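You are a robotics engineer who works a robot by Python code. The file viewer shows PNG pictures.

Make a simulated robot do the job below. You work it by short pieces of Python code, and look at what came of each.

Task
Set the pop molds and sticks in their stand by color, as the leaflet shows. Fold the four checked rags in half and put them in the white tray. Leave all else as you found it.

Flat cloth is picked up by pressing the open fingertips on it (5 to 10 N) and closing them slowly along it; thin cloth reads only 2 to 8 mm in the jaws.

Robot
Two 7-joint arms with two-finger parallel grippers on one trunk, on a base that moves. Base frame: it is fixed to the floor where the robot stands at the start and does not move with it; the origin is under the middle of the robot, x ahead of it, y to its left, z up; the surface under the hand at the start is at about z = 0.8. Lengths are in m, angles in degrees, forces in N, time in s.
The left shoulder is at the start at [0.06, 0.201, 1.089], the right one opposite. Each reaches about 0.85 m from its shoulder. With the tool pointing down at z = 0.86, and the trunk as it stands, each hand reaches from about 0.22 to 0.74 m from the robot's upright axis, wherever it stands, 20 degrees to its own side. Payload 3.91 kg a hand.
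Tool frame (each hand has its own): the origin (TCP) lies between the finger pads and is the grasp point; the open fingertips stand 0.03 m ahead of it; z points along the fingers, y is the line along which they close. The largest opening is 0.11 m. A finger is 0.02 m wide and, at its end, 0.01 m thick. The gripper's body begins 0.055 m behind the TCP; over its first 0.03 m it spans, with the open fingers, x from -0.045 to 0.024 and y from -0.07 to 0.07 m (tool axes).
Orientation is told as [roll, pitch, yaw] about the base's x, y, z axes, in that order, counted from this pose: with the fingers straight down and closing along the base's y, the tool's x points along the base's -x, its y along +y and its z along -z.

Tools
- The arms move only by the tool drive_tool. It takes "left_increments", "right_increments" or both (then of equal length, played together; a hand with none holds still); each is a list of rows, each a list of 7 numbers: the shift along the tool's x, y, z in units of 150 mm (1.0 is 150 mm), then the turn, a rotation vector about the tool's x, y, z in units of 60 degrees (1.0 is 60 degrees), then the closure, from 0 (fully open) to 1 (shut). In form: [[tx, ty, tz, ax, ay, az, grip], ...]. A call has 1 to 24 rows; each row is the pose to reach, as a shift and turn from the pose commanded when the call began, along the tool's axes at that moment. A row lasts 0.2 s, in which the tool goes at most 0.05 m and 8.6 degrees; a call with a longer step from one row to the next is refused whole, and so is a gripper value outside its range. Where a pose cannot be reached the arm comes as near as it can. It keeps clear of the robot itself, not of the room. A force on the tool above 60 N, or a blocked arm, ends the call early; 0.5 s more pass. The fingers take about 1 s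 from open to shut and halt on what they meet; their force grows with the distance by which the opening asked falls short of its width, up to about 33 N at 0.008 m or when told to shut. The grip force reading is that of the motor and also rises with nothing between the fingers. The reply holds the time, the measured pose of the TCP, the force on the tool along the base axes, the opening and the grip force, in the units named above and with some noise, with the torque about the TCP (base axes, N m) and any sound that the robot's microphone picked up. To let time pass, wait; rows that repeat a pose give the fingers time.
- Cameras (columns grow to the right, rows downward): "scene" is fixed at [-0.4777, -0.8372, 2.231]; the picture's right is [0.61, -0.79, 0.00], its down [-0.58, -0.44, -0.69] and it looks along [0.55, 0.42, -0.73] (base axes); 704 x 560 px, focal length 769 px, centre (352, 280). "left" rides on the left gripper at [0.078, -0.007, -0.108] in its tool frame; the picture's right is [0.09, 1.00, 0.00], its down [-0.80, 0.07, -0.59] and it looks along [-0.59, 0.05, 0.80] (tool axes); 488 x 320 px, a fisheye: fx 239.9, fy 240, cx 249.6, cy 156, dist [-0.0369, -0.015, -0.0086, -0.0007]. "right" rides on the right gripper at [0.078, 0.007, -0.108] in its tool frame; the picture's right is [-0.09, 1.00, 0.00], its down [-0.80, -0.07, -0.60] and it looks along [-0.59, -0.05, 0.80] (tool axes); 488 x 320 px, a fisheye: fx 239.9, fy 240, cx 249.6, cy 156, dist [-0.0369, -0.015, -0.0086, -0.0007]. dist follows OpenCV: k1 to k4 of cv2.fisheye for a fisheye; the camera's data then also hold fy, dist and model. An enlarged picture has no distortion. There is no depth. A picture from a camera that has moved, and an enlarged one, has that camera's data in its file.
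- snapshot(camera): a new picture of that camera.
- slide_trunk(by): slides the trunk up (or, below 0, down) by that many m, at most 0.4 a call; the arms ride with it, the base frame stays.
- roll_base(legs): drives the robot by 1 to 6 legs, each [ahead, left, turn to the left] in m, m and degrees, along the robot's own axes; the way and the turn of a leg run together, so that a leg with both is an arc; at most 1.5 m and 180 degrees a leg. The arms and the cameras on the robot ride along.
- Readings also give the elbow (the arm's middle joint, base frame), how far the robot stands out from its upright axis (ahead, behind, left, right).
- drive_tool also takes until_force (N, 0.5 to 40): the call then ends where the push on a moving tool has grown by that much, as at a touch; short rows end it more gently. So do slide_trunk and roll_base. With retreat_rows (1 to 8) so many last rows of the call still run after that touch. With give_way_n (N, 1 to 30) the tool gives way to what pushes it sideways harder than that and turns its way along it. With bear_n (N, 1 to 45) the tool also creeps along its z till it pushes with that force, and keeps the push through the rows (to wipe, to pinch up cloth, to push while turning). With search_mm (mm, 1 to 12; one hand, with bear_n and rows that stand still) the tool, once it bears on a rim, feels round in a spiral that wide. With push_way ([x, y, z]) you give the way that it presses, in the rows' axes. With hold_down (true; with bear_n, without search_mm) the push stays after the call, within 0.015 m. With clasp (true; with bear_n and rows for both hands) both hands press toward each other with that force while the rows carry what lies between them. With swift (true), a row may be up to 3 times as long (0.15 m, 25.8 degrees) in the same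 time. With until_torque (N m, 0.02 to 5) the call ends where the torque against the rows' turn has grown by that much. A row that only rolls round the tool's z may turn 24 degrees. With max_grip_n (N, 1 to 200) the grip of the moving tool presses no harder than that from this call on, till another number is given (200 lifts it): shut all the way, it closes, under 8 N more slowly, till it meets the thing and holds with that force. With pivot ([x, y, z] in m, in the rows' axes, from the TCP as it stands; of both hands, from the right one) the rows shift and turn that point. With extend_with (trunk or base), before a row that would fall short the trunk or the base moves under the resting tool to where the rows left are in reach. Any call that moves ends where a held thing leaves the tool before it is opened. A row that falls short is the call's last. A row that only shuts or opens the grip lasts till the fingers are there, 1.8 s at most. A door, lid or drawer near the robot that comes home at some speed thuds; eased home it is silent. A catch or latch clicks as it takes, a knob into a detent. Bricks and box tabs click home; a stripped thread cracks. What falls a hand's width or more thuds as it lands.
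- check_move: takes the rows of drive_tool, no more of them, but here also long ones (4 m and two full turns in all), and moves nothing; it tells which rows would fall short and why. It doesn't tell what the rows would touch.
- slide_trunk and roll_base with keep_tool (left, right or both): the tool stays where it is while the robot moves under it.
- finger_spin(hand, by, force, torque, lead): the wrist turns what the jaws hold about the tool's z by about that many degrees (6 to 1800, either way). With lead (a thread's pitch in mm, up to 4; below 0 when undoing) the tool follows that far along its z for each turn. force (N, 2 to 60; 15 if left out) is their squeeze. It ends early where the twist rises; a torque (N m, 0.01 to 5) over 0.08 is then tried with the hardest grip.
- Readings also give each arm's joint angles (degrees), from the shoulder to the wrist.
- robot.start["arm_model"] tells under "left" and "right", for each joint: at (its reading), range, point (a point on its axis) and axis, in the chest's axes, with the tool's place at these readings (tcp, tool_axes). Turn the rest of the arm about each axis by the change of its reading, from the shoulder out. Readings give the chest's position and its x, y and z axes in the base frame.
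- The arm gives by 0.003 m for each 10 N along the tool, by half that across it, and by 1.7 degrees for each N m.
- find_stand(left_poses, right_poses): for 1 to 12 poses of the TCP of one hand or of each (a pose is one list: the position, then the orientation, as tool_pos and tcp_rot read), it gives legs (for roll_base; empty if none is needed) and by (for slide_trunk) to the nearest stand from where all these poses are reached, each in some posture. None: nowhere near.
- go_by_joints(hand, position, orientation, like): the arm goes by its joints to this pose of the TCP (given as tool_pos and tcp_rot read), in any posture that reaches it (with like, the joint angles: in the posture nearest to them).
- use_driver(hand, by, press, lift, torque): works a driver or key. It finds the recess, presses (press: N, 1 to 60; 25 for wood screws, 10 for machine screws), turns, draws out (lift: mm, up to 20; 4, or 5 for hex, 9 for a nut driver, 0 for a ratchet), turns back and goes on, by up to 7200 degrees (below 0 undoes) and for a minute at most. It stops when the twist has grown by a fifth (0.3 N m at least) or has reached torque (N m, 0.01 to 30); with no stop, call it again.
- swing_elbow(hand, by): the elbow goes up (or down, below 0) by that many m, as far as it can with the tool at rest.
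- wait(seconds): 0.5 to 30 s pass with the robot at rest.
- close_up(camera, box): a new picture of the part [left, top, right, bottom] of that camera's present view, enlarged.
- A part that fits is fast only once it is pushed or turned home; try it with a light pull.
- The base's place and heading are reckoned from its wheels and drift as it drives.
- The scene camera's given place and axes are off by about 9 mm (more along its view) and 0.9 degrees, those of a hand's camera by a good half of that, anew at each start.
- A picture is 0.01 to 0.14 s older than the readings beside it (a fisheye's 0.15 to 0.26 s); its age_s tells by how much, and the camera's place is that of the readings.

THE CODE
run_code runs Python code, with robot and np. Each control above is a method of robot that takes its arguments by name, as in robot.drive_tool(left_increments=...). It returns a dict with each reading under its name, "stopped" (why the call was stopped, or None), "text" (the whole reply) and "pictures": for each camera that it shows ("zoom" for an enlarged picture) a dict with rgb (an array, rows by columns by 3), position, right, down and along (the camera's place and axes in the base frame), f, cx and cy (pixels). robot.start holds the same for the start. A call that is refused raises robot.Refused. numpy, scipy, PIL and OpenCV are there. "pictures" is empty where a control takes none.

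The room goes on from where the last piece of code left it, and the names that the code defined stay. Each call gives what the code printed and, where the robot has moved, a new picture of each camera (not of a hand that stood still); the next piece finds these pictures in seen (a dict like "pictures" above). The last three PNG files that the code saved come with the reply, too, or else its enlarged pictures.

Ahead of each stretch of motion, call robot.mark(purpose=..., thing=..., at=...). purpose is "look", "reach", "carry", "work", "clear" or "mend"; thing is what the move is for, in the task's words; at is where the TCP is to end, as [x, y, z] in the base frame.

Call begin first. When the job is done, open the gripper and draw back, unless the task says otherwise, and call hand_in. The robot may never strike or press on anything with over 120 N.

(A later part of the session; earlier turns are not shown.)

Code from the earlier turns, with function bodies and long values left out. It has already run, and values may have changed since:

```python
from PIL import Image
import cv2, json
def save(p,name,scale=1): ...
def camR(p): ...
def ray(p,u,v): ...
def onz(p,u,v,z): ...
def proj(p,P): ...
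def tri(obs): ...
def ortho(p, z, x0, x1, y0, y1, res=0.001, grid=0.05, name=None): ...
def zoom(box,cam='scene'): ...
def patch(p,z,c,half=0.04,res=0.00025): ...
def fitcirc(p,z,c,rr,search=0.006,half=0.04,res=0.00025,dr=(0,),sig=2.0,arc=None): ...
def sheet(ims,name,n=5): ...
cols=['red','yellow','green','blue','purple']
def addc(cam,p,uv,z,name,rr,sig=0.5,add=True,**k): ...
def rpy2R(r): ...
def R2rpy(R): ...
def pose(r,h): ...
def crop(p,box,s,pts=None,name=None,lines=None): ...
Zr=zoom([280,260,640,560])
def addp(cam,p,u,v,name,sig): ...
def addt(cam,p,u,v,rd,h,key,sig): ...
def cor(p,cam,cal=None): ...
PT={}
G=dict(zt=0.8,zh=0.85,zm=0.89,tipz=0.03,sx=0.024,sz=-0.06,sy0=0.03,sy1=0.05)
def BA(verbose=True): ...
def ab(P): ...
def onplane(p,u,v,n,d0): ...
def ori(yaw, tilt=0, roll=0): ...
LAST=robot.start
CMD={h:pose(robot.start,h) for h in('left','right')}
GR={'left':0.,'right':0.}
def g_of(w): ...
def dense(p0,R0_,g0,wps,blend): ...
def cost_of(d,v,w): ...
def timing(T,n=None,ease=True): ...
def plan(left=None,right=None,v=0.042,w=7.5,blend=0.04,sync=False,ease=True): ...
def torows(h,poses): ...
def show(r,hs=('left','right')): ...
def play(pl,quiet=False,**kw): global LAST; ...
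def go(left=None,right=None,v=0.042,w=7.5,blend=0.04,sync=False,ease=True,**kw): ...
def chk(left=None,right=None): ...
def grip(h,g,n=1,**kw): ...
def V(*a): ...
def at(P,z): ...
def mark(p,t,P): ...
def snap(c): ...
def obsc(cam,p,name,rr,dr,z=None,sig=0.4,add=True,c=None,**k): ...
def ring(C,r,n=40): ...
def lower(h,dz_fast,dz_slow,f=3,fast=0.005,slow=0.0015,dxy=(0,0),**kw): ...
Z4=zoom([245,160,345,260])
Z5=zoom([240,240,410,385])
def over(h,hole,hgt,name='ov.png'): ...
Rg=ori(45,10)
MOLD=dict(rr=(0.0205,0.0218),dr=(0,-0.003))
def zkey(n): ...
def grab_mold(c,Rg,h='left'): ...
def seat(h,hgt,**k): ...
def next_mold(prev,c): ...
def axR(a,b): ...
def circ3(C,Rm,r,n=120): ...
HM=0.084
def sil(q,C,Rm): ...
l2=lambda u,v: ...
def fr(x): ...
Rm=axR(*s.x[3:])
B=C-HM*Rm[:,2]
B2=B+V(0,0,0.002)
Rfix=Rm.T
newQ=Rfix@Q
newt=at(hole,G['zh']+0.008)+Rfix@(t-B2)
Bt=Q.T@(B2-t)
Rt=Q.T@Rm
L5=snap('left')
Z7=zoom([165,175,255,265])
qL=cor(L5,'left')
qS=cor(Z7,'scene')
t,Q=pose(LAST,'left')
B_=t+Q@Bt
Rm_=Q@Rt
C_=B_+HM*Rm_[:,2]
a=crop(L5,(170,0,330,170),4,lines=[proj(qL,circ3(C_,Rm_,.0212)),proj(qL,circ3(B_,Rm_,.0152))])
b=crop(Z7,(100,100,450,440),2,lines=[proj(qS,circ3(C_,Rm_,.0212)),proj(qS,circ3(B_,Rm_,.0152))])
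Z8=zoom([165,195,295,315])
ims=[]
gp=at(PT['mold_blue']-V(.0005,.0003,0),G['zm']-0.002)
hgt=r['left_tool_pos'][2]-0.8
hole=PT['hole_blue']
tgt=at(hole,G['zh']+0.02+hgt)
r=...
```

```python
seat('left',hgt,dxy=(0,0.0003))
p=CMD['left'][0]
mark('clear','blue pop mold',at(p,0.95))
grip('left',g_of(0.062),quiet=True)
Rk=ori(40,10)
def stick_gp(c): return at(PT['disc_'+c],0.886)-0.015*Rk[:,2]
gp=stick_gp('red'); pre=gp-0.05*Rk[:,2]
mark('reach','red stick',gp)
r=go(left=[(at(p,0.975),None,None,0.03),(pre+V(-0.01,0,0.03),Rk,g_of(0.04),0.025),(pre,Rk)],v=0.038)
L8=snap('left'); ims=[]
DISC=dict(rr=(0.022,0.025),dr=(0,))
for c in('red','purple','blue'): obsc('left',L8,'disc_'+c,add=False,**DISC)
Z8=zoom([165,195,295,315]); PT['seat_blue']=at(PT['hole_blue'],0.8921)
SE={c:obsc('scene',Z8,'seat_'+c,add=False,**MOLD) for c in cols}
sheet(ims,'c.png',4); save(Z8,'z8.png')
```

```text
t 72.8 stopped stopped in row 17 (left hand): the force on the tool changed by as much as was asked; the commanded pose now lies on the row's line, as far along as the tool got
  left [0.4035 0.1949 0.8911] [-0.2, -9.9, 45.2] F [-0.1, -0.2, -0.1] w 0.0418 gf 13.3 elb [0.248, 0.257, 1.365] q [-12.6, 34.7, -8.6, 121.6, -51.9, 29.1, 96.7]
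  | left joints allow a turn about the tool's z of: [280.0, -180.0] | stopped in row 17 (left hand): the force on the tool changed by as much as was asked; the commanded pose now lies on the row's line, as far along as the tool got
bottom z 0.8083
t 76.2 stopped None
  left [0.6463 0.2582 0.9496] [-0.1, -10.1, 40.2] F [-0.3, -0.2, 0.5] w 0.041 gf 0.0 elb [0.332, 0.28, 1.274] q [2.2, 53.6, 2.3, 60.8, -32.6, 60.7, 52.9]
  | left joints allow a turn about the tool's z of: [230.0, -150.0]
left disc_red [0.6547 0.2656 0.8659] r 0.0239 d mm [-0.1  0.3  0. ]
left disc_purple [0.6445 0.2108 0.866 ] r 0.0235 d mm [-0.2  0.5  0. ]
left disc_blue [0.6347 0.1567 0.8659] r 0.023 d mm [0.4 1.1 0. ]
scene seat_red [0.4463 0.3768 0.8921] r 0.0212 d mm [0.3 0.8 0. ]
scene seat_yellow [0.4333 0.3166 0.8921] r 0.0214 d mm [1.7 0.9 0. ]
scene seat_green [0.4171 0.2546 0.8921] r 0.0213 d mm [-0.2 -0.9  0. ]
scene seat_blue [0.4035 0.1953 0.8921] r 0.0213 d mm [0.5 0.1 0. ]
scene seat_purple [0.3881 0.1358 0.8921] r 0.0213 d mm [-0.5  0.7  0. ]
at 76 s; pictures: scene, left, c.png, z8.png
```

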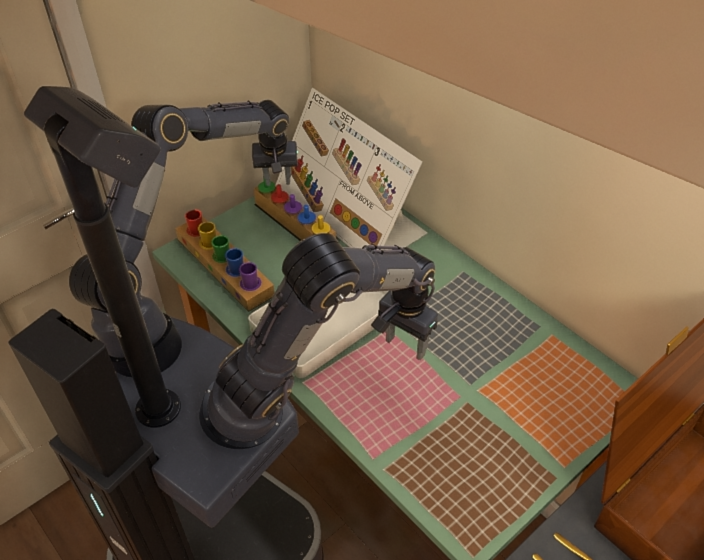

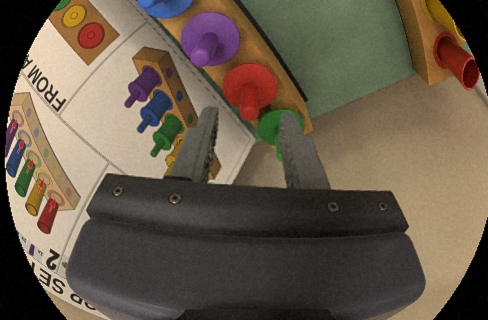

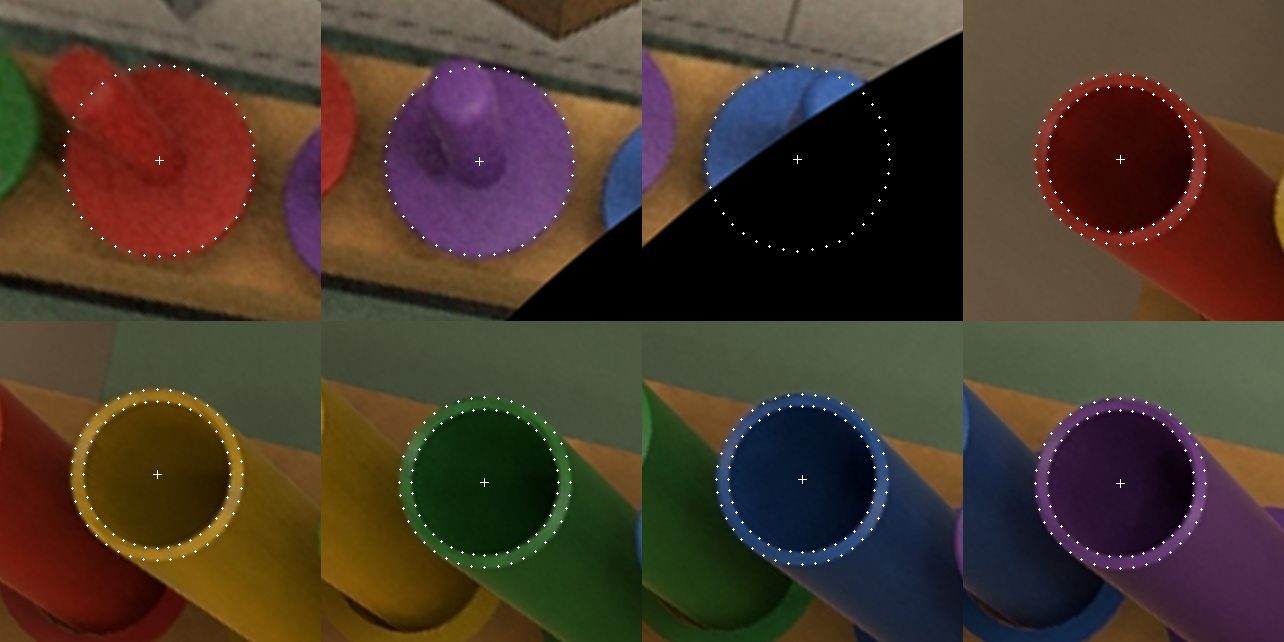

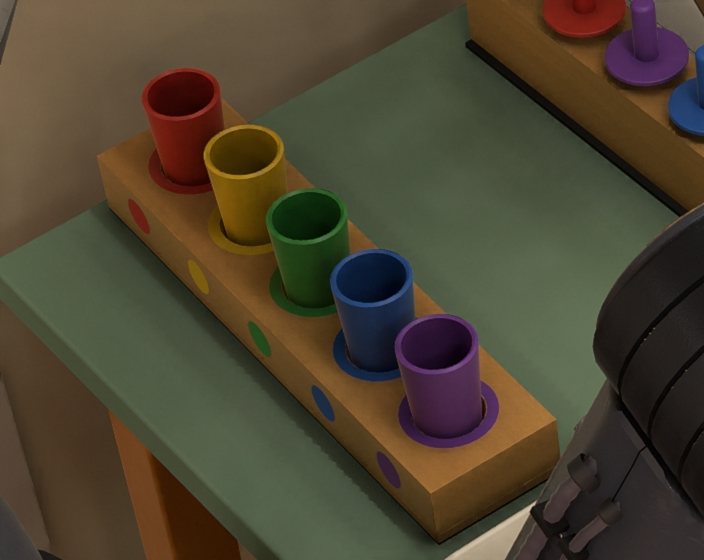

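```python
def grab_stick(c):
    gp=stick_gp(c)
    r=go(left=[(gp,Rk,g_of(0.03))],v=0.022,quiet=True)
    r=grip('left',1.0,n=3,max_grip_n=15)
    assert 0.007<r['left_gripper_width']<0.015 and not r['bad']
    t,Q=pose(r,'left'); return gp,t-PT['disc_'+c]
gp,off=grab_stick('red'); print(off)
offc=gp-PT['disc_red']
tgt=at(SE['red'],0.892+0.08)+offc
mark('carry','red stick',at(SE['red'],0.896)+offc)
r=go(left=[(gp+V(0,0,0.115),None,None,0.04),(tgt+V(0,0,0.008),None,None,0.02),(tgt,Rk)],v=0.033)
Z9=zoom([160,160,240,240]); L9=snap('left'); q=cor(L9,'left'); t,Q=pose(LAST,'left'); d=t-off
crop(L9,(170,0,330,170),4,lines=[proj(q,ring(d,0.024)),proj(q,ring(SE['red'],0.0212))],name='ov.png'); save(Z9,'z9.png')
```

```text
t 78.9 stopped None
  left [0.6532 0.2626 0.9013] [0.3, -10.1, 39.9] F [-0.2, -0.2, 0.2] w 0.0129 gf 14.9 elb [0.349, 0.278, 1.247] q [3.6, 58.9, 1.2, 59.2, -33.1, 56.5, 52.8]
  | left joints allow a turn about the tool's z of: [230.0, -150.0]
[-0.0015 -0.0027  0.0354]
t 81.8 stopped None
  left [0.4445 0.3747 1.0067] [0.3, -10.2, 39.9] F [-0.4, -0.3, 0.0] w 0.0129 gf 14.3 elb [0.157, 0.337, 1.383] q [15.2, 17.3, -0.4, 103.3, -31.7, 48.3, 42.0]
  | left joints allow a turn about the tool's z of: [230.0, -200.0]
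at 82 s; pictures: scene, left, ov.png, z9.png
```

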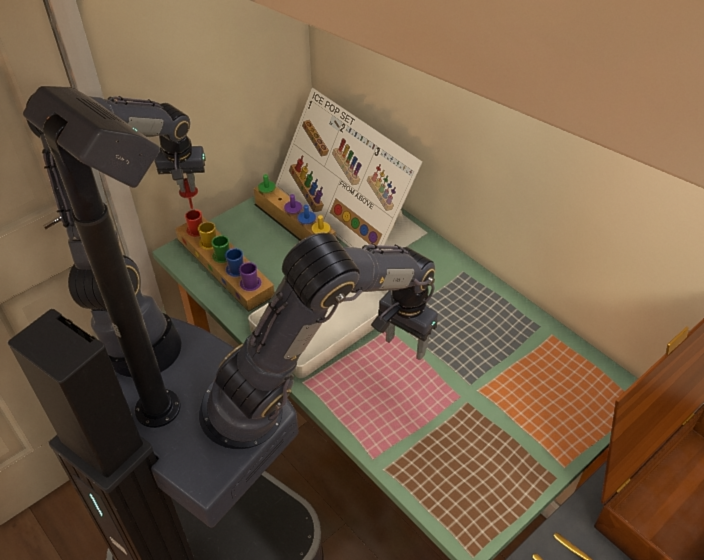

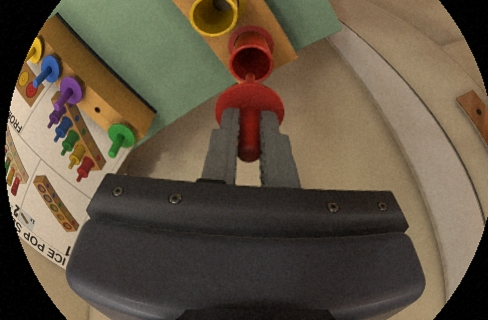

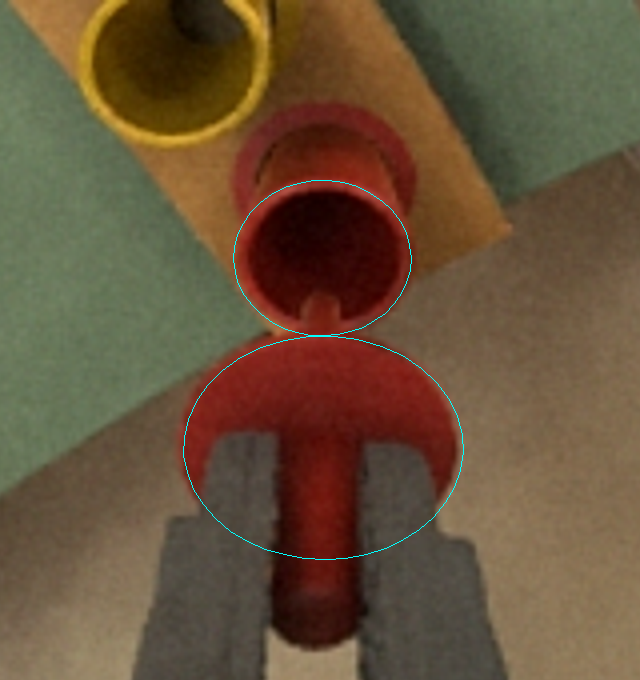

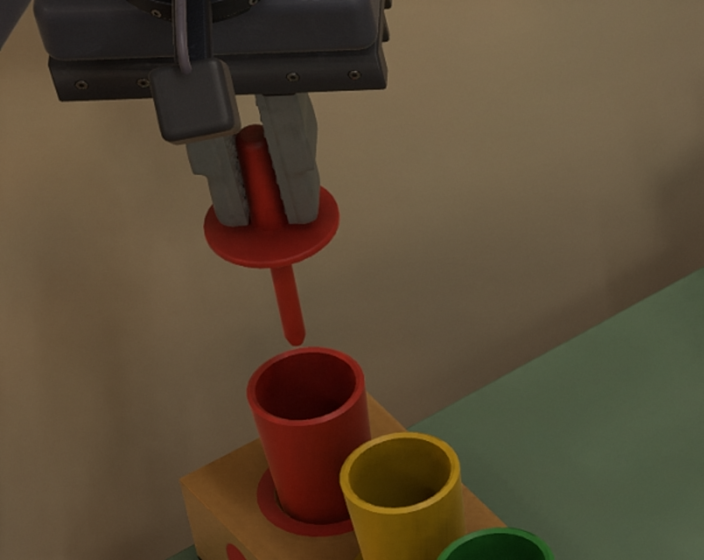

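```python
def seat_stick(off):
    z=LAST['left_tool_pos'][2]-off[2]
    if z>0.93:
        go(left=[(CMD['left'][0]-V(0,0,z-0.915),Rk)],v=0.02,quiet=True); z=LAST['left_tool_pos'][2]-off[2]
    r=lower('left',z-0.902,0.012); dz=r['left_tool_pos'][2]-off[2]; print('disc top z',dz); return dz
dz=seat_stick(off)
Z9=zoom([160,170,240,250]); save(Z9,'z9.png')
```

```text
t 85.8 stopped stopped in row 11 (left hand): the force on the tool changed by as much as was asked; the commanded pose now lies on the row's line, as far along as the tool got
  left [0.4443 0.3754 0.9295] [0.3, -10.1, 39.9] F [-0.1, -0.2, 0.1] w 0.0129 gf 14.3 elb [0.203, 0.344, 1.36] q [16.2, 26.1, -4.3, 106.8, -36.4, 35.6, 46.7]
  | left joints allow a turn about the tool's z of: [240.0, -210.0] | stopped in row 11 (left hand): the force on the tool changed by as much as was asked; the commanded pose now lies on the row's line, as far along as the tool got
disc top z 0.8941449870424574
at 86 s; pictures: scene, left, z9.png
```

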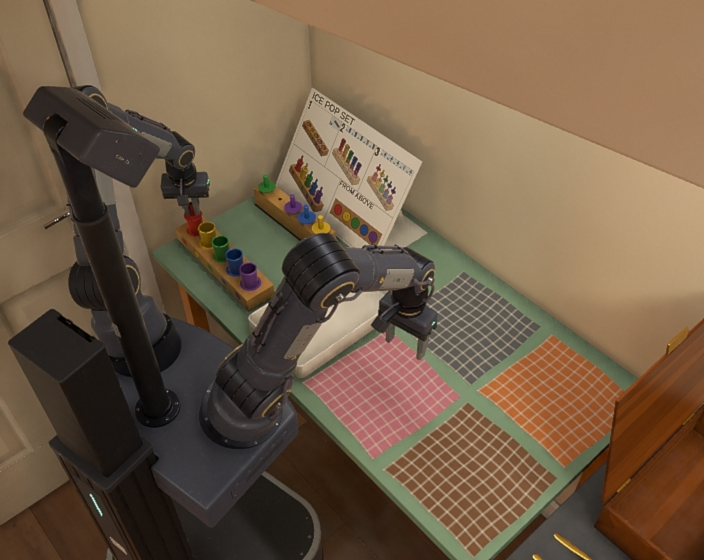

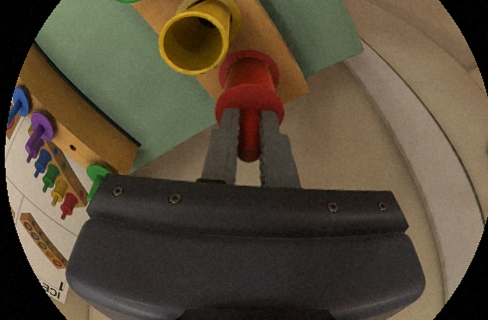

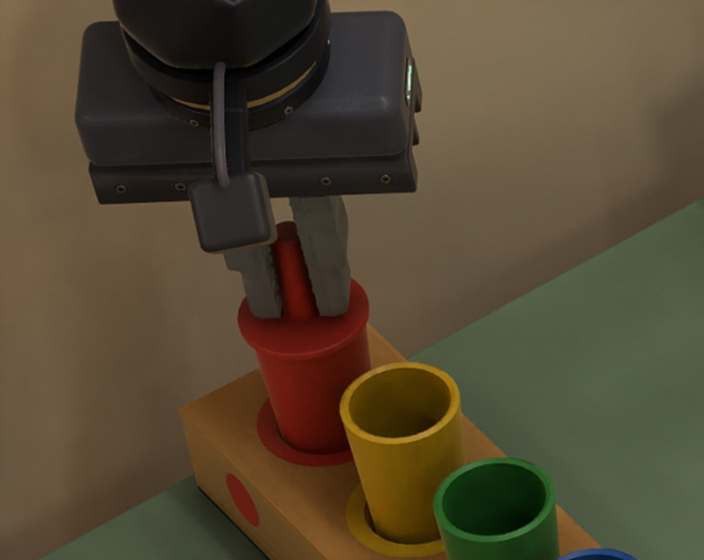

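```python
def next_stick(prev,c):
    p=CMD['left'][0]
    mark('clear',prev+' stick',at(p,0.985))
    grip('left',g_of(0.036),quiet=True)
    gp=stick_gp(c); pre=gp-0.05*Rk[:,2]
    mark('reach',c+' stick',gp)
    r=go(left=[(at(p,1.0),None,None,0.025),(pre+V(-0.008,0,0.035),Rk,g_of(0.038),0.025),(pre,Rk)],v=0.04,quiet=True)
    assert not r['bad']
    P=snap('left'); C=obsc('left',P,'disc_'+c,add=False,**DISC); assert np.linalg.norm(C-PT['disc_'+c])<0.003
    gp,off=grab_stick(c); offc=gp-PT['disc_'+c]
    tgt=at(SE[c],0.892+0.075)+offc
    mark('carry',c+' stick',at(SE[c],0.894)+offc)
    r=go(left=[(gp+V(0,0,0.115),None,None,0.04),(tgt+V(0.07,-0.015,0.012),None,None,0.04),(tgt+V(0,0,0.008),None,None,0.02),(tgt,Rk)],v=0.035)
    P=snap('left'); q=cor(P,'left'); t,Q=pose(LAST,'left'); d=t-off
    crop(P,(170,0,330,170),4,lines=[proj(q,ring(d,0.024)),proj(q,ring(SE[c],0.0212)),proj(q,[d-V(0,0,0.03),d-V(0,0,0.06)])],name='ov.png')
    return off
off=next_stick('red','yellow')
```

```text
left disc_yellow [0.6244 0.0987 0.866 ] r 0.0239 d mm [ 0.4 -1.8  0. ]
t 92.4 stopped None
  left [0.6225 0.0979 0.9026] [-0.2, -9.9, 40.0] F [-0.3, -0.1, 0.1] w 0.0129 gf 13.9 elb [0.351, 0.197, 1.262] q [-12.3, 61.7, 1.3, 65.3, -34.9, 56.2, 72.2]
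  | left joints allow a turn about the tool's z of: [260.0, -140.0]
t 95.7 stopped None
  left [0.4309 0.3148 1.0017] [-0.2, -9.9, 40.0] F [-0.1, -0.4, 0.0] w 0.0129 gf 14.0 elb [0.154, 0.322, 1.391] q [6.1, 16.2, -2.0, 110.3, -34.1, 46.5, 53.0]
  | left joints allow a turn about the tool's z of: [240.0, -200.0]
at 96 s; pictures: scene, left, ov.png
```

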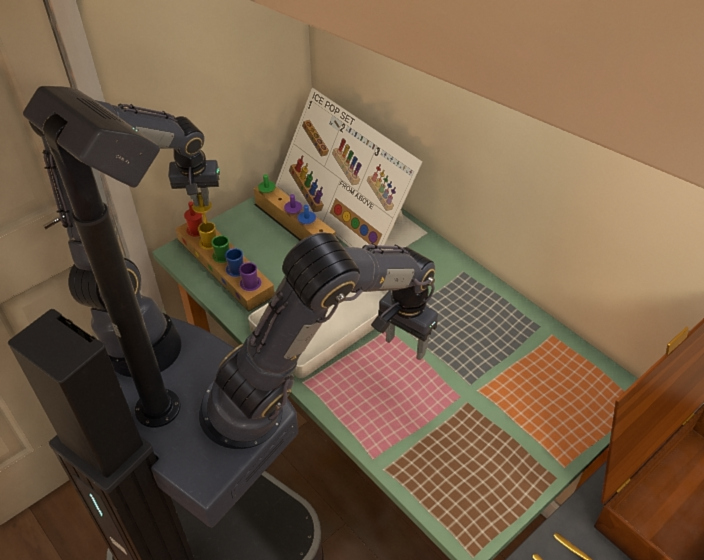

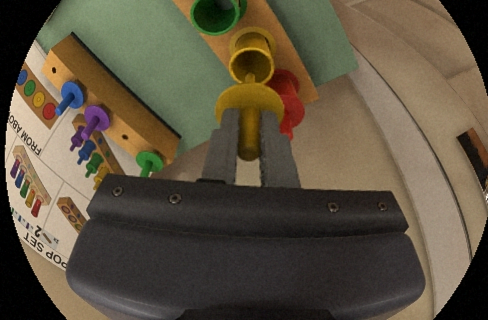

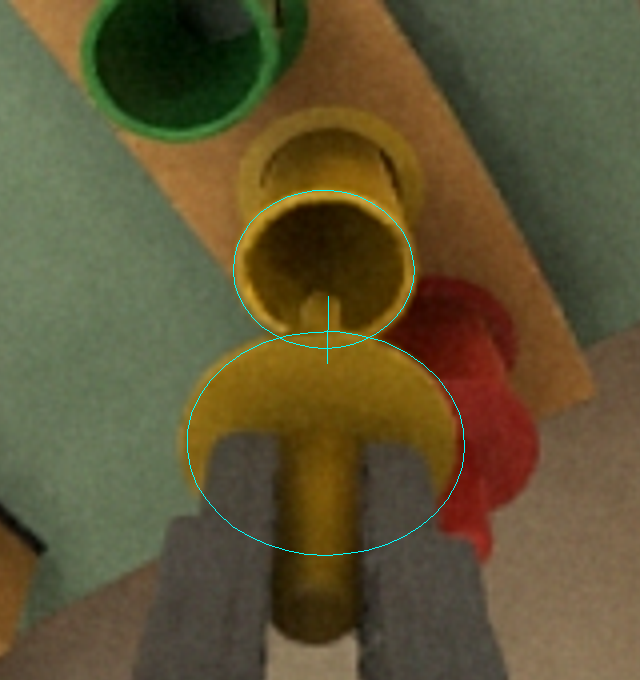

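```python
def seat_stick(off,dy=0):
    z=LAST['left_tool_pos'][2]-off[2]
    go(left=[(CMD['left'][0]-V(0,0,z-0.906)+dy*Rk[:,1],Rk)],v=0.02,quiet=True); z=LAST['left_tool_pos'][2]-off[2]
    r=lower('left',z-0.899,0.009,fast=0.004); dz=r['left_tool_pos'][2]-off[2]; print('disc top z',dz); assert dz<0.897
seat_stick(off,0.001)
off=next_stick('yellow','green')
```

```text
t 99.1 stopped stopped in row 8 (left hand): the force on the tool changed by as much as was asked; the commanded pose now lies on the row's line, as far along as the tool got
  left [0.4311 0.3149 0.9306] [-0.2, -9.9, 40.0] F [-0.3, -0.1, 0.1] w 0.0129 gf 14.3 elb [0.201, 0.326, 1.37] q [8.3, 25.0, -4.1, 113.6, -41.0, 34.7, 59.6]
  | left joints allow a turn about the tool's z of: [250.0, -200.0] | stopped in row 8 (left hand): the force on the tool changed by as much as was asked; the commanded pose now lies on the row's line, as far along as the tool got
disc top z 0.8939684151995091
left disc_green [0.6642 0.3179 0.8659] r 0.0232 d mm [-1.1 -2.4  0. ]
t 105.4 stopped None
  left [0.6632 0.3193 0.9013] [0.0, -9.9, 40.0] F [-0.4, -0.3, 0.5] w 0.0129 gf 13.7 elb [0.349, 0.303, 1.232] q [9.2, 60.0, 1.9, 53.0, -31.2, 58.5, 44.9]
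  | left joints allow a turn about the tool's z of: [230.0, -150.0]
t 108.4 stopped None
  left [0.4147 0.2534 1.0015] [-0.1, -10.1, 40.0] F [-0.2, -0.2, 0.0] w 0.0129 gf 14.6 elb [0.152, 0.309, 1.396] q [-2.5, 15.8, -0.5, 115.9, -37.4, 47.0, 66.3]
  | left joints allow a turn about the tool's z of: [250.0, -110.0]
at 108 s; pictures: scene, left, ov.png
```

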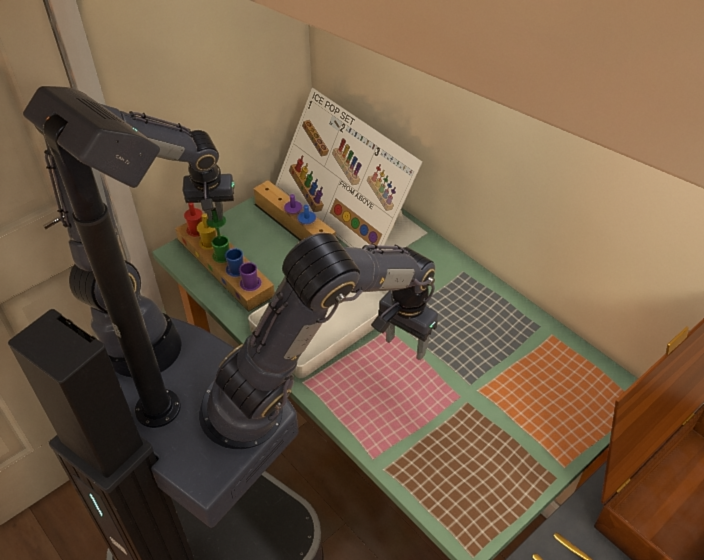

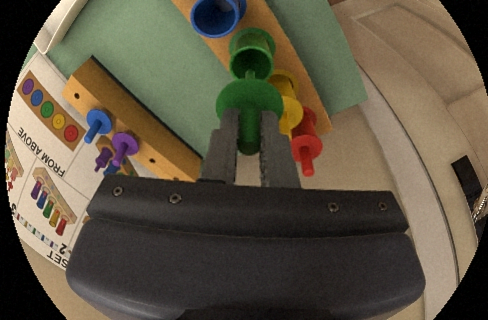

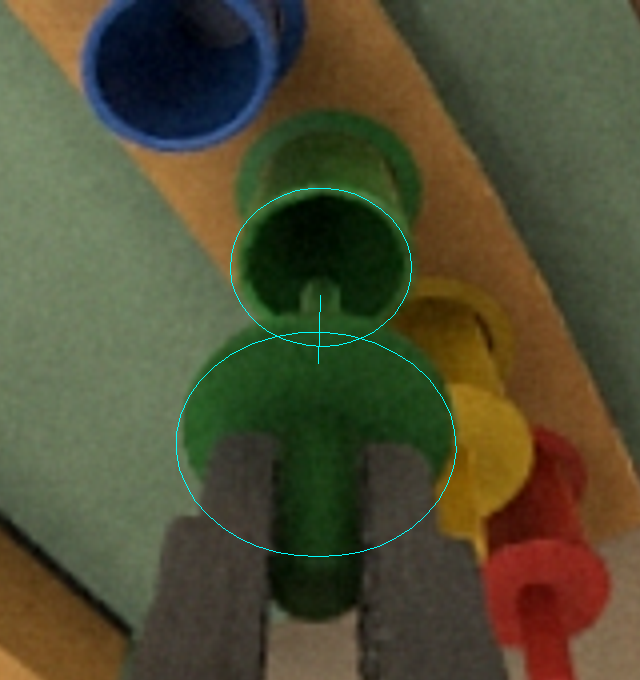

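```python
Z9=zoom([175,180,255,260]); L9=snap('left'); t,Q=pose(LAST,'left'); d=t-off; ims=[]
a=obsc('scene',Z9,'x',add=False,c=d,arc=(-60,120),**DISC)
b=obsc('left',L9,'x',add=False,c=d,arc=(-20,130),**DISC)
qS=cor(Z9,'scene');qL=cor(L9,'left')
X,e=tri([(qS,*proj(qS,a)),(qL,*proj(qL,b))]); print(X-d,e)
sheet(ims,'c.png'); crop(Z9,(0,0,704,560),1,lines=[proj(qS,ring(d,0.024)),proj(qS,ring(SE['green'],0.0212)),proj(qS,[d-V(0,0,0.0),d-V(0,0,0.06)])],name='z9.png');
```

```text
scene x [0.4116 0.2486 0.9661] r 0.0237 d mm [-5.1 -5.8  0. ]
left x [0.4119 0.2509 0.9661] r 0.022 d mm [-4.8 -3.6  0. ]
[-0.0018 -0.0012 -0.0053] [0.00040034940263904665, 0.0004003494026391046]
at 108 s; pictures: c.png, z9.png
```

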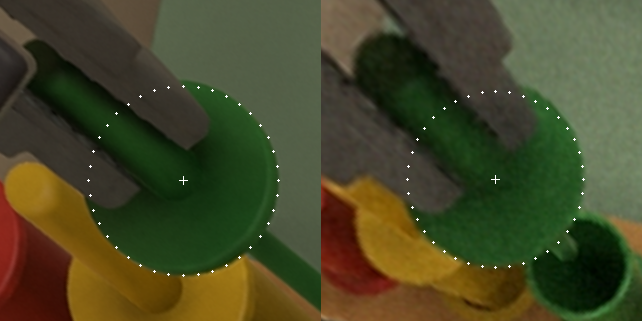

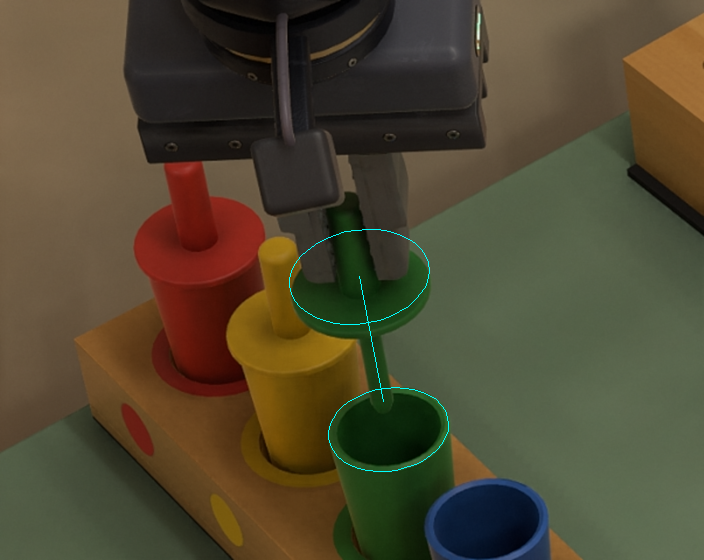

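```python
off=off+V(0.0018,0.0012,0.005)
z=LAST['left_tool_pos'][2]-off[2]
go(left=[(CMD['left'][0]+V(0.0022,0.0012,-(z-0.906)),Rk)],v=0.02,quiet=True); z=LAST['left_tool_pos'][2]-off[2]
r=lower('left',z-0.899,0.011,fast=0.004); print('disc top z',r['left_tool_pos'][2]-off[2])
Z10=zoom([245,160,345,260]); ims=[]
DN={c:obsc('scene',Z10,'disc_'+c,add=False,arc=(110,330),**DISC) for c in('purple','blue')}
for c in('purple','blue'): obsc('scene',Z4,'disc_'+c,add=False,arc=(110,330),**DISC)
sheet([Z4['rgb'],Z10['rgb']],'c.png')
```

```text
t 112.0 stopped stopped in row 8 (left hand): the force on the tool changed by as much as was asked; the commanded pose now lies on the row's line, as far along as the tool got
  left [0.4173 0.255  0.9342] [-0.1, -10.1, 40.0] F [-0.3, -0.4, -0.1] w 0.0129 gf 14.5 elb [0.203, 0.302, 1.379] q [-1.9, 25.1, -5.0, 118.6, -44.5, 35.0, 73.0]
  | left joints allow a turn about the tool's z of: [260.0, -190.0] | stopped in row 8 (left hand): the force on the tool changed by as much as was asked; the commanded pose now lies on the row's line, as far along as the tool got
disc top z 0.893845427218932
scene disc_purple [0.6441 0.2101 0.866 ] r 0.024 d mm [-0.5 -0.2  0. ]
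scene disc_blue [0.6338 0.1551 0.8659] r 0.024 d mm [-0.5 -0.4  0. ]
scene disc_purple [0.644  0.2101 0.866 ] r 0.0241 d mm [-0.6 -0.2  0. ]
scene disc_blue [0.6339 0.1551 0.8659] r 0.024 d mm [-0.5 -0.4  0. ]
at 112 s; pictures: scene, left, c.png
```

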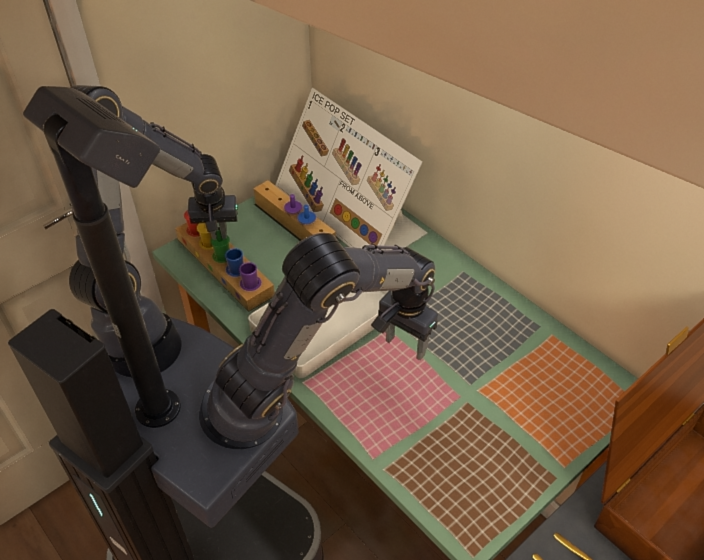

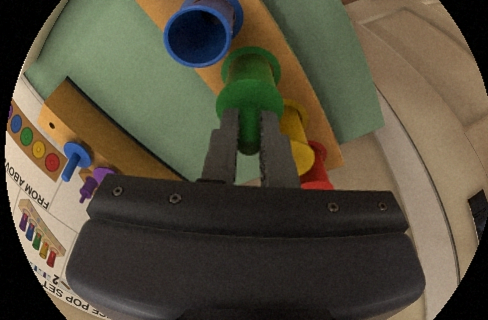

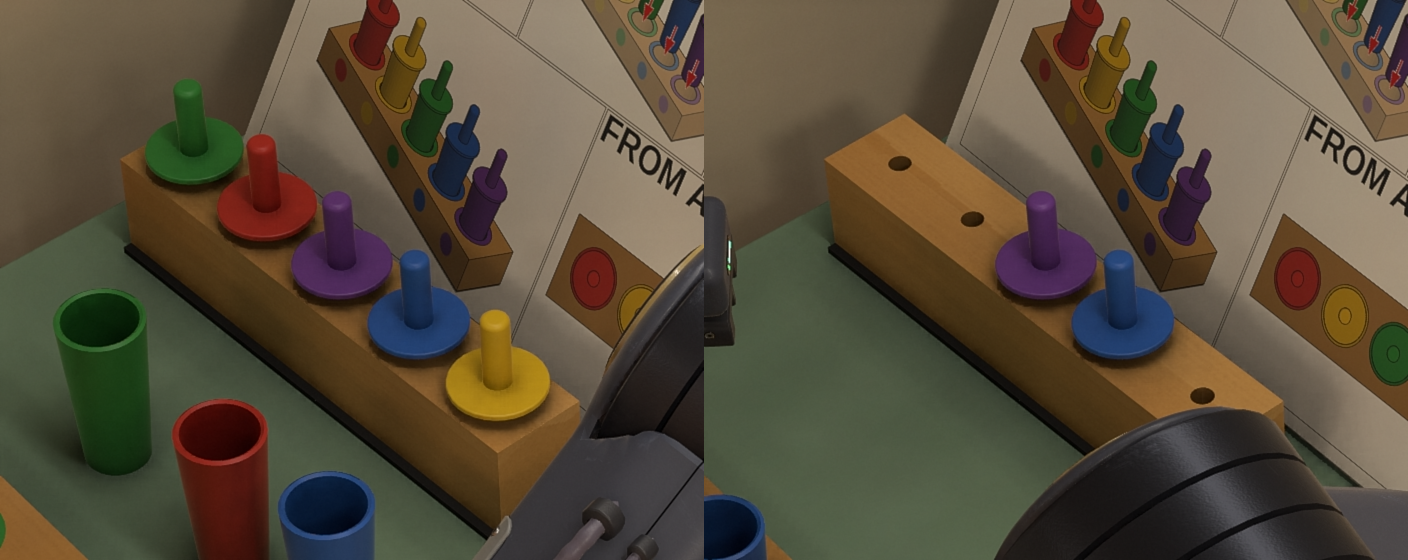

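```python
def chain(h,segs):
    c0,g0=CMD[h],GR[h]; out=[]
    for wps,kw in segs:
        pl=plan(**{h:wps},**kw)[h]; out+=pl; CMD[h]=pl[-1][:2]; GR[h]=pl[-1][2]
    CMD[h],GR[h]=c0,g0; return {h:out}
def next_stick(prev,c):
    p=CMD['left'][0]
    mark('clear',prev+' stick',at(p,0.985))
    grip('left',g_of(0.036),quiet=True)
    gp=stick_gp(c); pre=gp-0.05*Rk[:,2]
    mark('reach',c+' stick',gp)
    r=go(left=[(at(p,1.0),None,None,0.025),(pre+V(-0.008,0,0.035),Rk,g_of(0.038),0.025),(pre,Rk)],v=0.04,quiet=True)
    assert not r['bad']
    P=snap('left'); C=obsc('left',P,'disc_'+c,add=False,**DISC); assert np.linalg.norm(C-PT['disc_'+c])<0.003
    gp,off=grab_stick(c); offc=gp-PT['disc_'+c]
    tgt=at(SE[c],0.892+0.078)+offc
    mark('carry',c+' stick',at(SE[c],0.894)+offc)
    r=play(chain('left',[([(gp+V(0,0,0.008),)],dict(v=0.005,ease=False)),([(gp+V(0,0,0.06),)],dict(v=0.014,ease=False)),([(gp+V(0,0,0.115),None,None,0.04),(tgt+V(0.07,-0.015,0.012),None,None,0.04),(tgt+V(0,0,0.008),None,None,0.02),(tgt,Rk)],dict(v=0.035))]))
    P=snap('left'); q=cor(P,'left'); t,Q=pose(LAST,'left'); d=t-off
    crop(P,(170,0,330,170),4,lines=[proj(q,ring(d,0.024)),proj(q,ring(SE[c],0.0212)),proj(q,[d-V(0,0,0.03),d-V(0,0,0.06)])],name='ov.png')
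    return off
off=next_stick('green','blue')
```

```text
left disc_blue [0.6344 0.1542 0.8659] r 0.0239 d mm [ 0.  -1.3  0. ]
t 118.6 stopped None
  left [0.6321 0.1531 0.9005] [-0.1, -10.3, 40.1] F [-0.1, -0.8, 1.5] w 0.0129 gf 14.0 elb [0.35, 0.226, 1.261] q [-7.2, 59.8, 0.8, 65.6, -34.9, 55.0, 66.8]
  | left joints allow a turn about the tool's z of: [250.0, -150.0]
t 122.3 stopped None
  left [0.4012 0.1929 1.0044] [-0.1, -10.0, 40.1] F [-0.1, -0.3, -0.3] w 0.0129 gf 14.2 elb [0.159, 0.292, 1.4] q [-12.3, 17.5, 0.3, 118.2, -37.8, 48.8, 77.8]
  | left joints allow a turn about the tool's z of: [260.0, -100.0]
at 122 s; pictures: scene, left, ov.png
```

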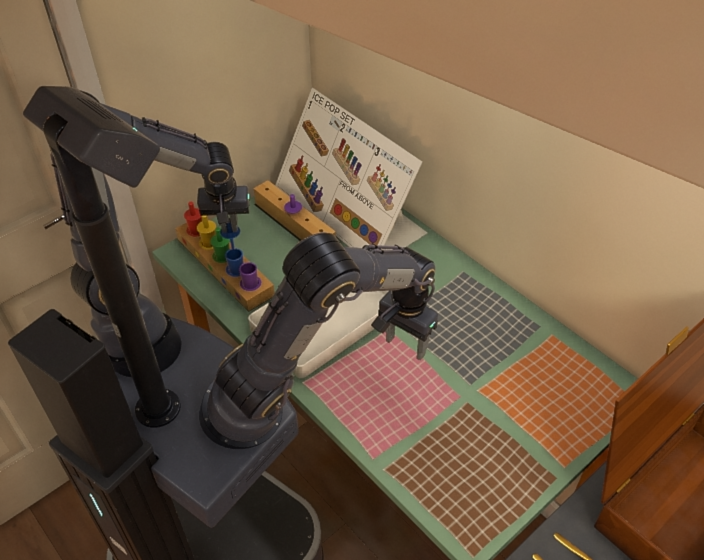

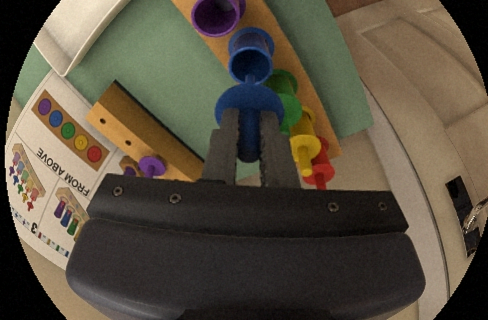

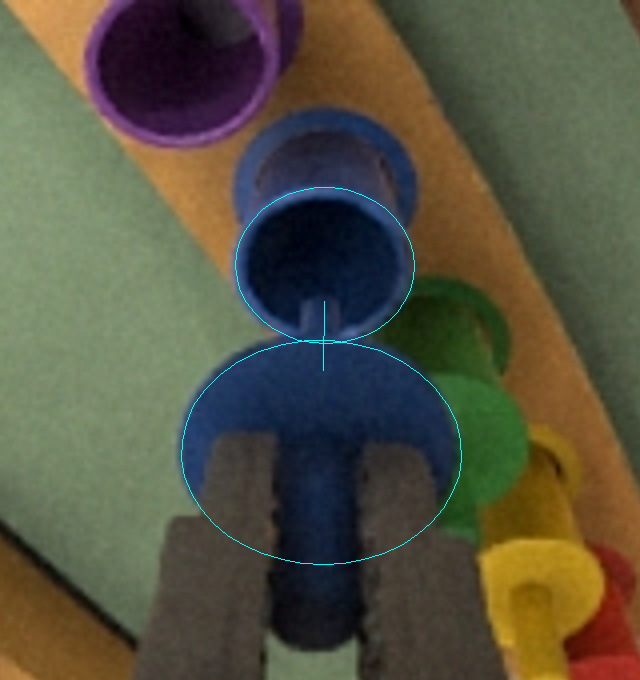

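```python
seat_stick(off)
off=next_stick('blue','purple')
```

```text
t 125.6 stopped stopped in row 8 (left hand): the force on the tool changed by as much as was asked; the commanded pose now lies on the row's line, as far along as the tool got
  left [0.4013 0.1933 0.9287] [-0.1, -9.9, 40.1] F [-0.5, -0.5, 1.7] w 0.0129 gf 14.6 elb [0.216, 0.272, 1.381] q [-12.1, 28.1, -5.2, 121.9, -46.9, 34.7, 86.6]
  | left joints allow a turn about the tool's z of: [280.0, -190.0] | stopped in row 8 (left hand): the force on the tool changed by as much as was asked; the commanded pose now lies on the row's line, as far along as the tool got
disc top z 0.8941411652240019
left disc_purple [0.6437 0.2084 0.866 ] r 0.0237 d mm [-1.  -1.9  0. ]
t 131.7 stopped None
  left [0.6428 0.2076 0.901 ] [0.2, -10.3, 40.0] F [-0.4, -0.2, 0.2] w 0.0129 gf 14.1 elb [0.349, 0.251, 1.258] q [-2.2, 59.0, -0.1, 63.4, -33.4, 54.9, 59.7]
  | left joints allow a turn about the tool's z of: [240.0, -150.0]
t 135.5 stopped None
  left [0.3863 0.1336 1.0045] [0.1, -10.3, 40.0] F [0.0, -0.4, 0.0] w 0.0129 gf 14.0 elb [0.171, 0.266, 1.403] q [-22.8, 20.8, 0.2, 118.8, -37.4, 50.1, 88.4]
  | left joints allow a turn about the tool's z of: [280.0, -180.0]
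at 135 s; pictures: scene, left, ov.png
```

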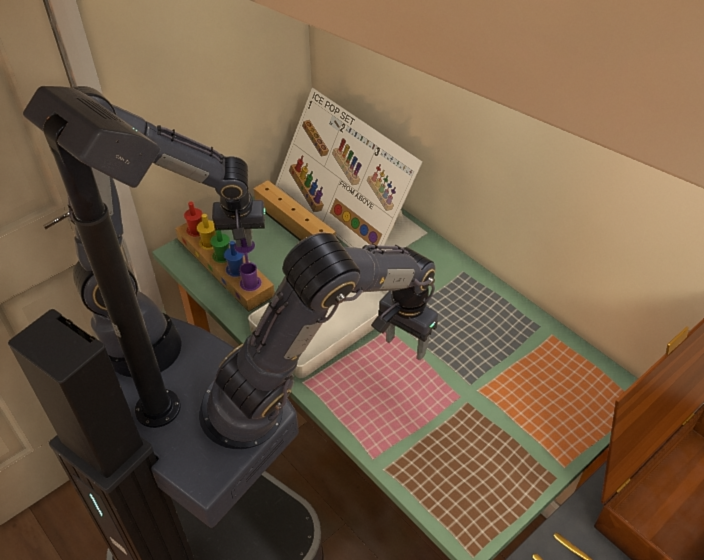

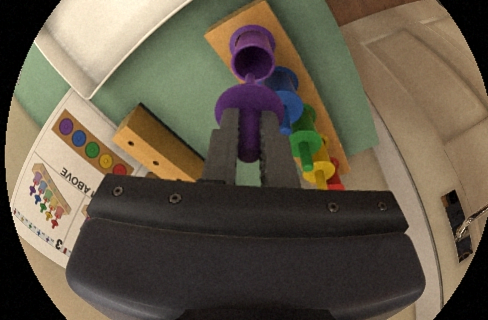

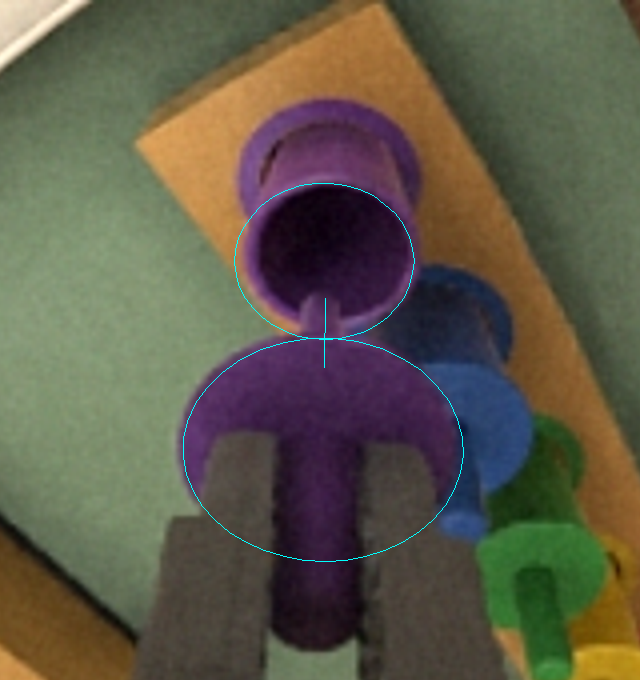

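```python
seat_stick(off,0.0018)
p=CMD['left'][0]
mark('clear','purple stick',at(p,1.0))
grip('left',g_of(0.036),quiet=True)
cZ5=cor(Z5,'scene')
ortho(cZ5,0.847,0.2,0.68,-0.26,0.12,res=0.0006,name='tray.png')
ortho(cor(Zr,'scene'),0.80,0.1,0.82,-0.8,-0.1,res=0.0007,name='rags.png')
Zk=zoom([540,300,704,560]); save(Zk,'zk.png')
```

```text
t 138.9 stopped stopped in row 8 (left hand): the force on the tool changed by as much as was asked; the commanded pose now lies on the row's line, as far along as the tool got
  left [0.385  0.1352 0.9288] [0.1, -10.3, 40.0] F [0.0, -0.2, 1.0] w 0.0129 gf 14.0 elb [0.223, 0.24, 1.383] q [-21.6, 31.3, -3.8, 122.9, -47.3, 36.4, 98.2]
  | left joints allow a turn about the tool's z of: [290.0, -170.0] | stopped in row 8 (left hand): the force on the tool changed by as much as was asked; the commanded pose now lies on the row's line, as far along as the tool got
disc top z 0.8937608334963477
at 140 s; pictures: scene, left, tray.png, rags.png, zk.png
```

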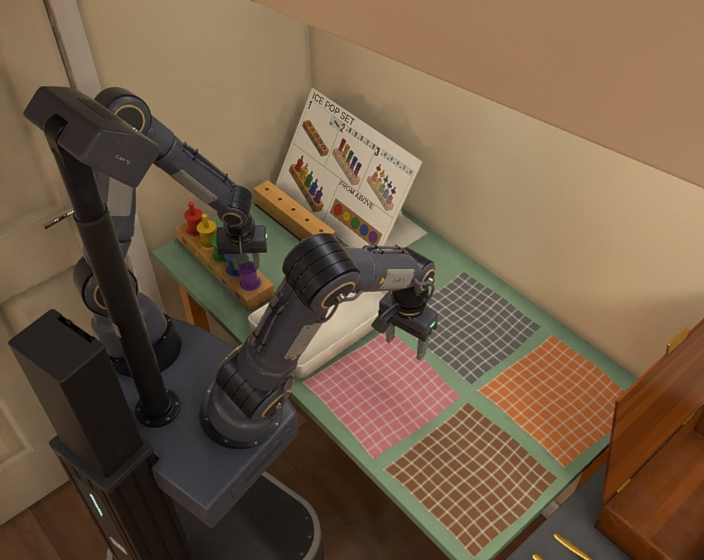

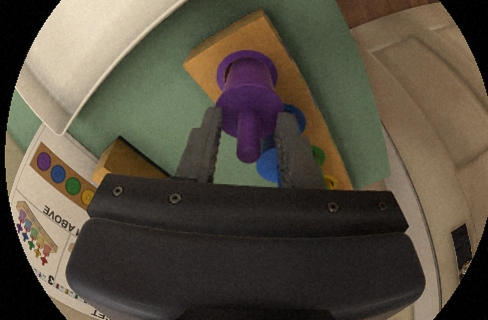

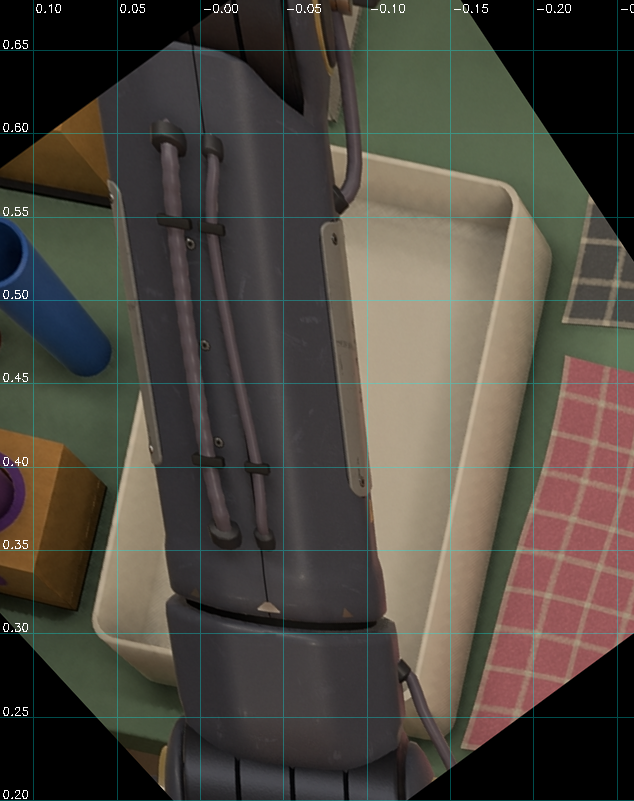

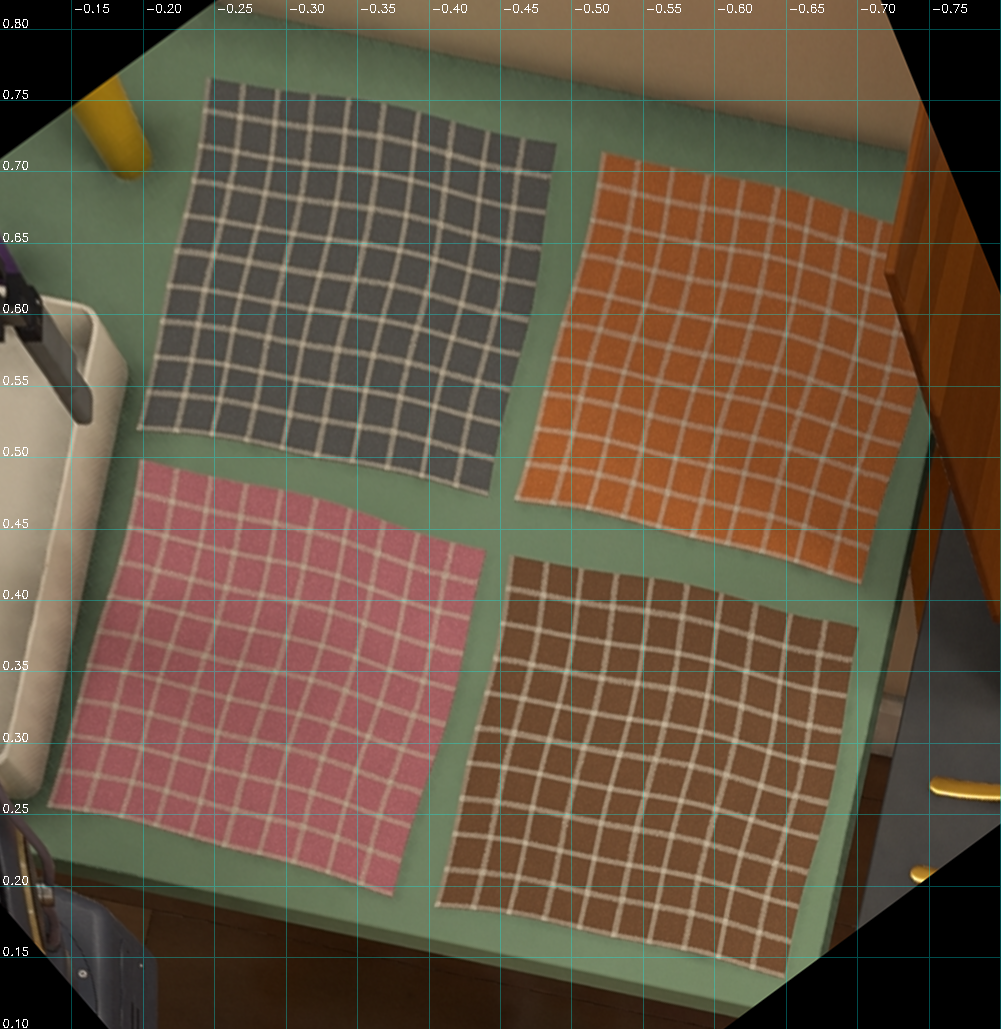

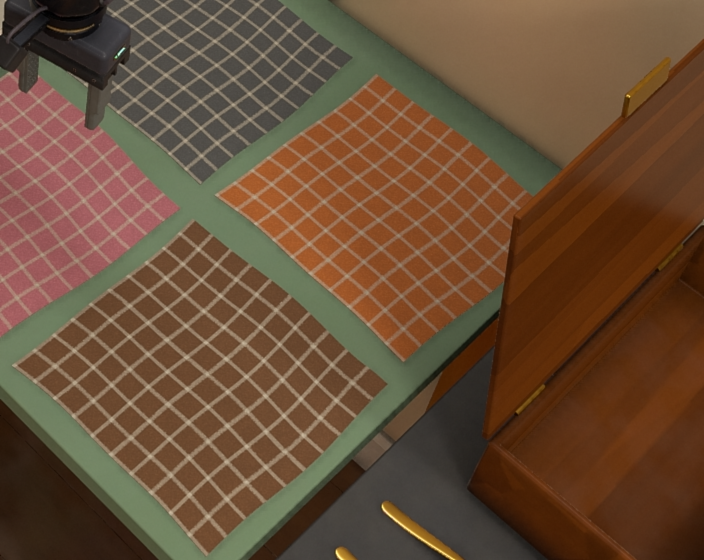

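```python
Za=zoom([130,330,350,560]); Zb2=zoom([480,400,704,560])
save(Za,'za.png'); save(Zb2,'zb.png')
def virt(p,cam,look,f=300,W=900,H=700,up=(0,0,1),name=None):
    q=cor(p,cam); o=np.array(q['position']); al=np.array(look,float)-o; al/=np.linalg.norm(al); rt=np.cross(al,up); rt/=np.linalg.norm(rt); dn=np.cross(al,rt)
    u,v=np.meshgrid(np.arange(W)+.5,np.arange(H)+.5); D=al+((u-W/2)/f)[...,None]*rt+((v-H/2)/f)[...,None]*dn
    uv=(proj(q,o+D)-0.5).astype(np.float32); im=cv2.remap(np.ascontiguousarray(p['rgb']),uv[...,0],uv[...,1],cv2.INTER_CUBIC)
    if name: Image.fromarray(im).save(name)
    return dict(rgb=im,position=o,right=rt,down=dn,along=al,f=f,cx=W/2,cy=H/2)
Rw=zoom([0,0,160,320],'right'); save(Rw,'rw.png',2)
```

```text
at 140 s; pictures: za.png, zb.png, rw.png
```

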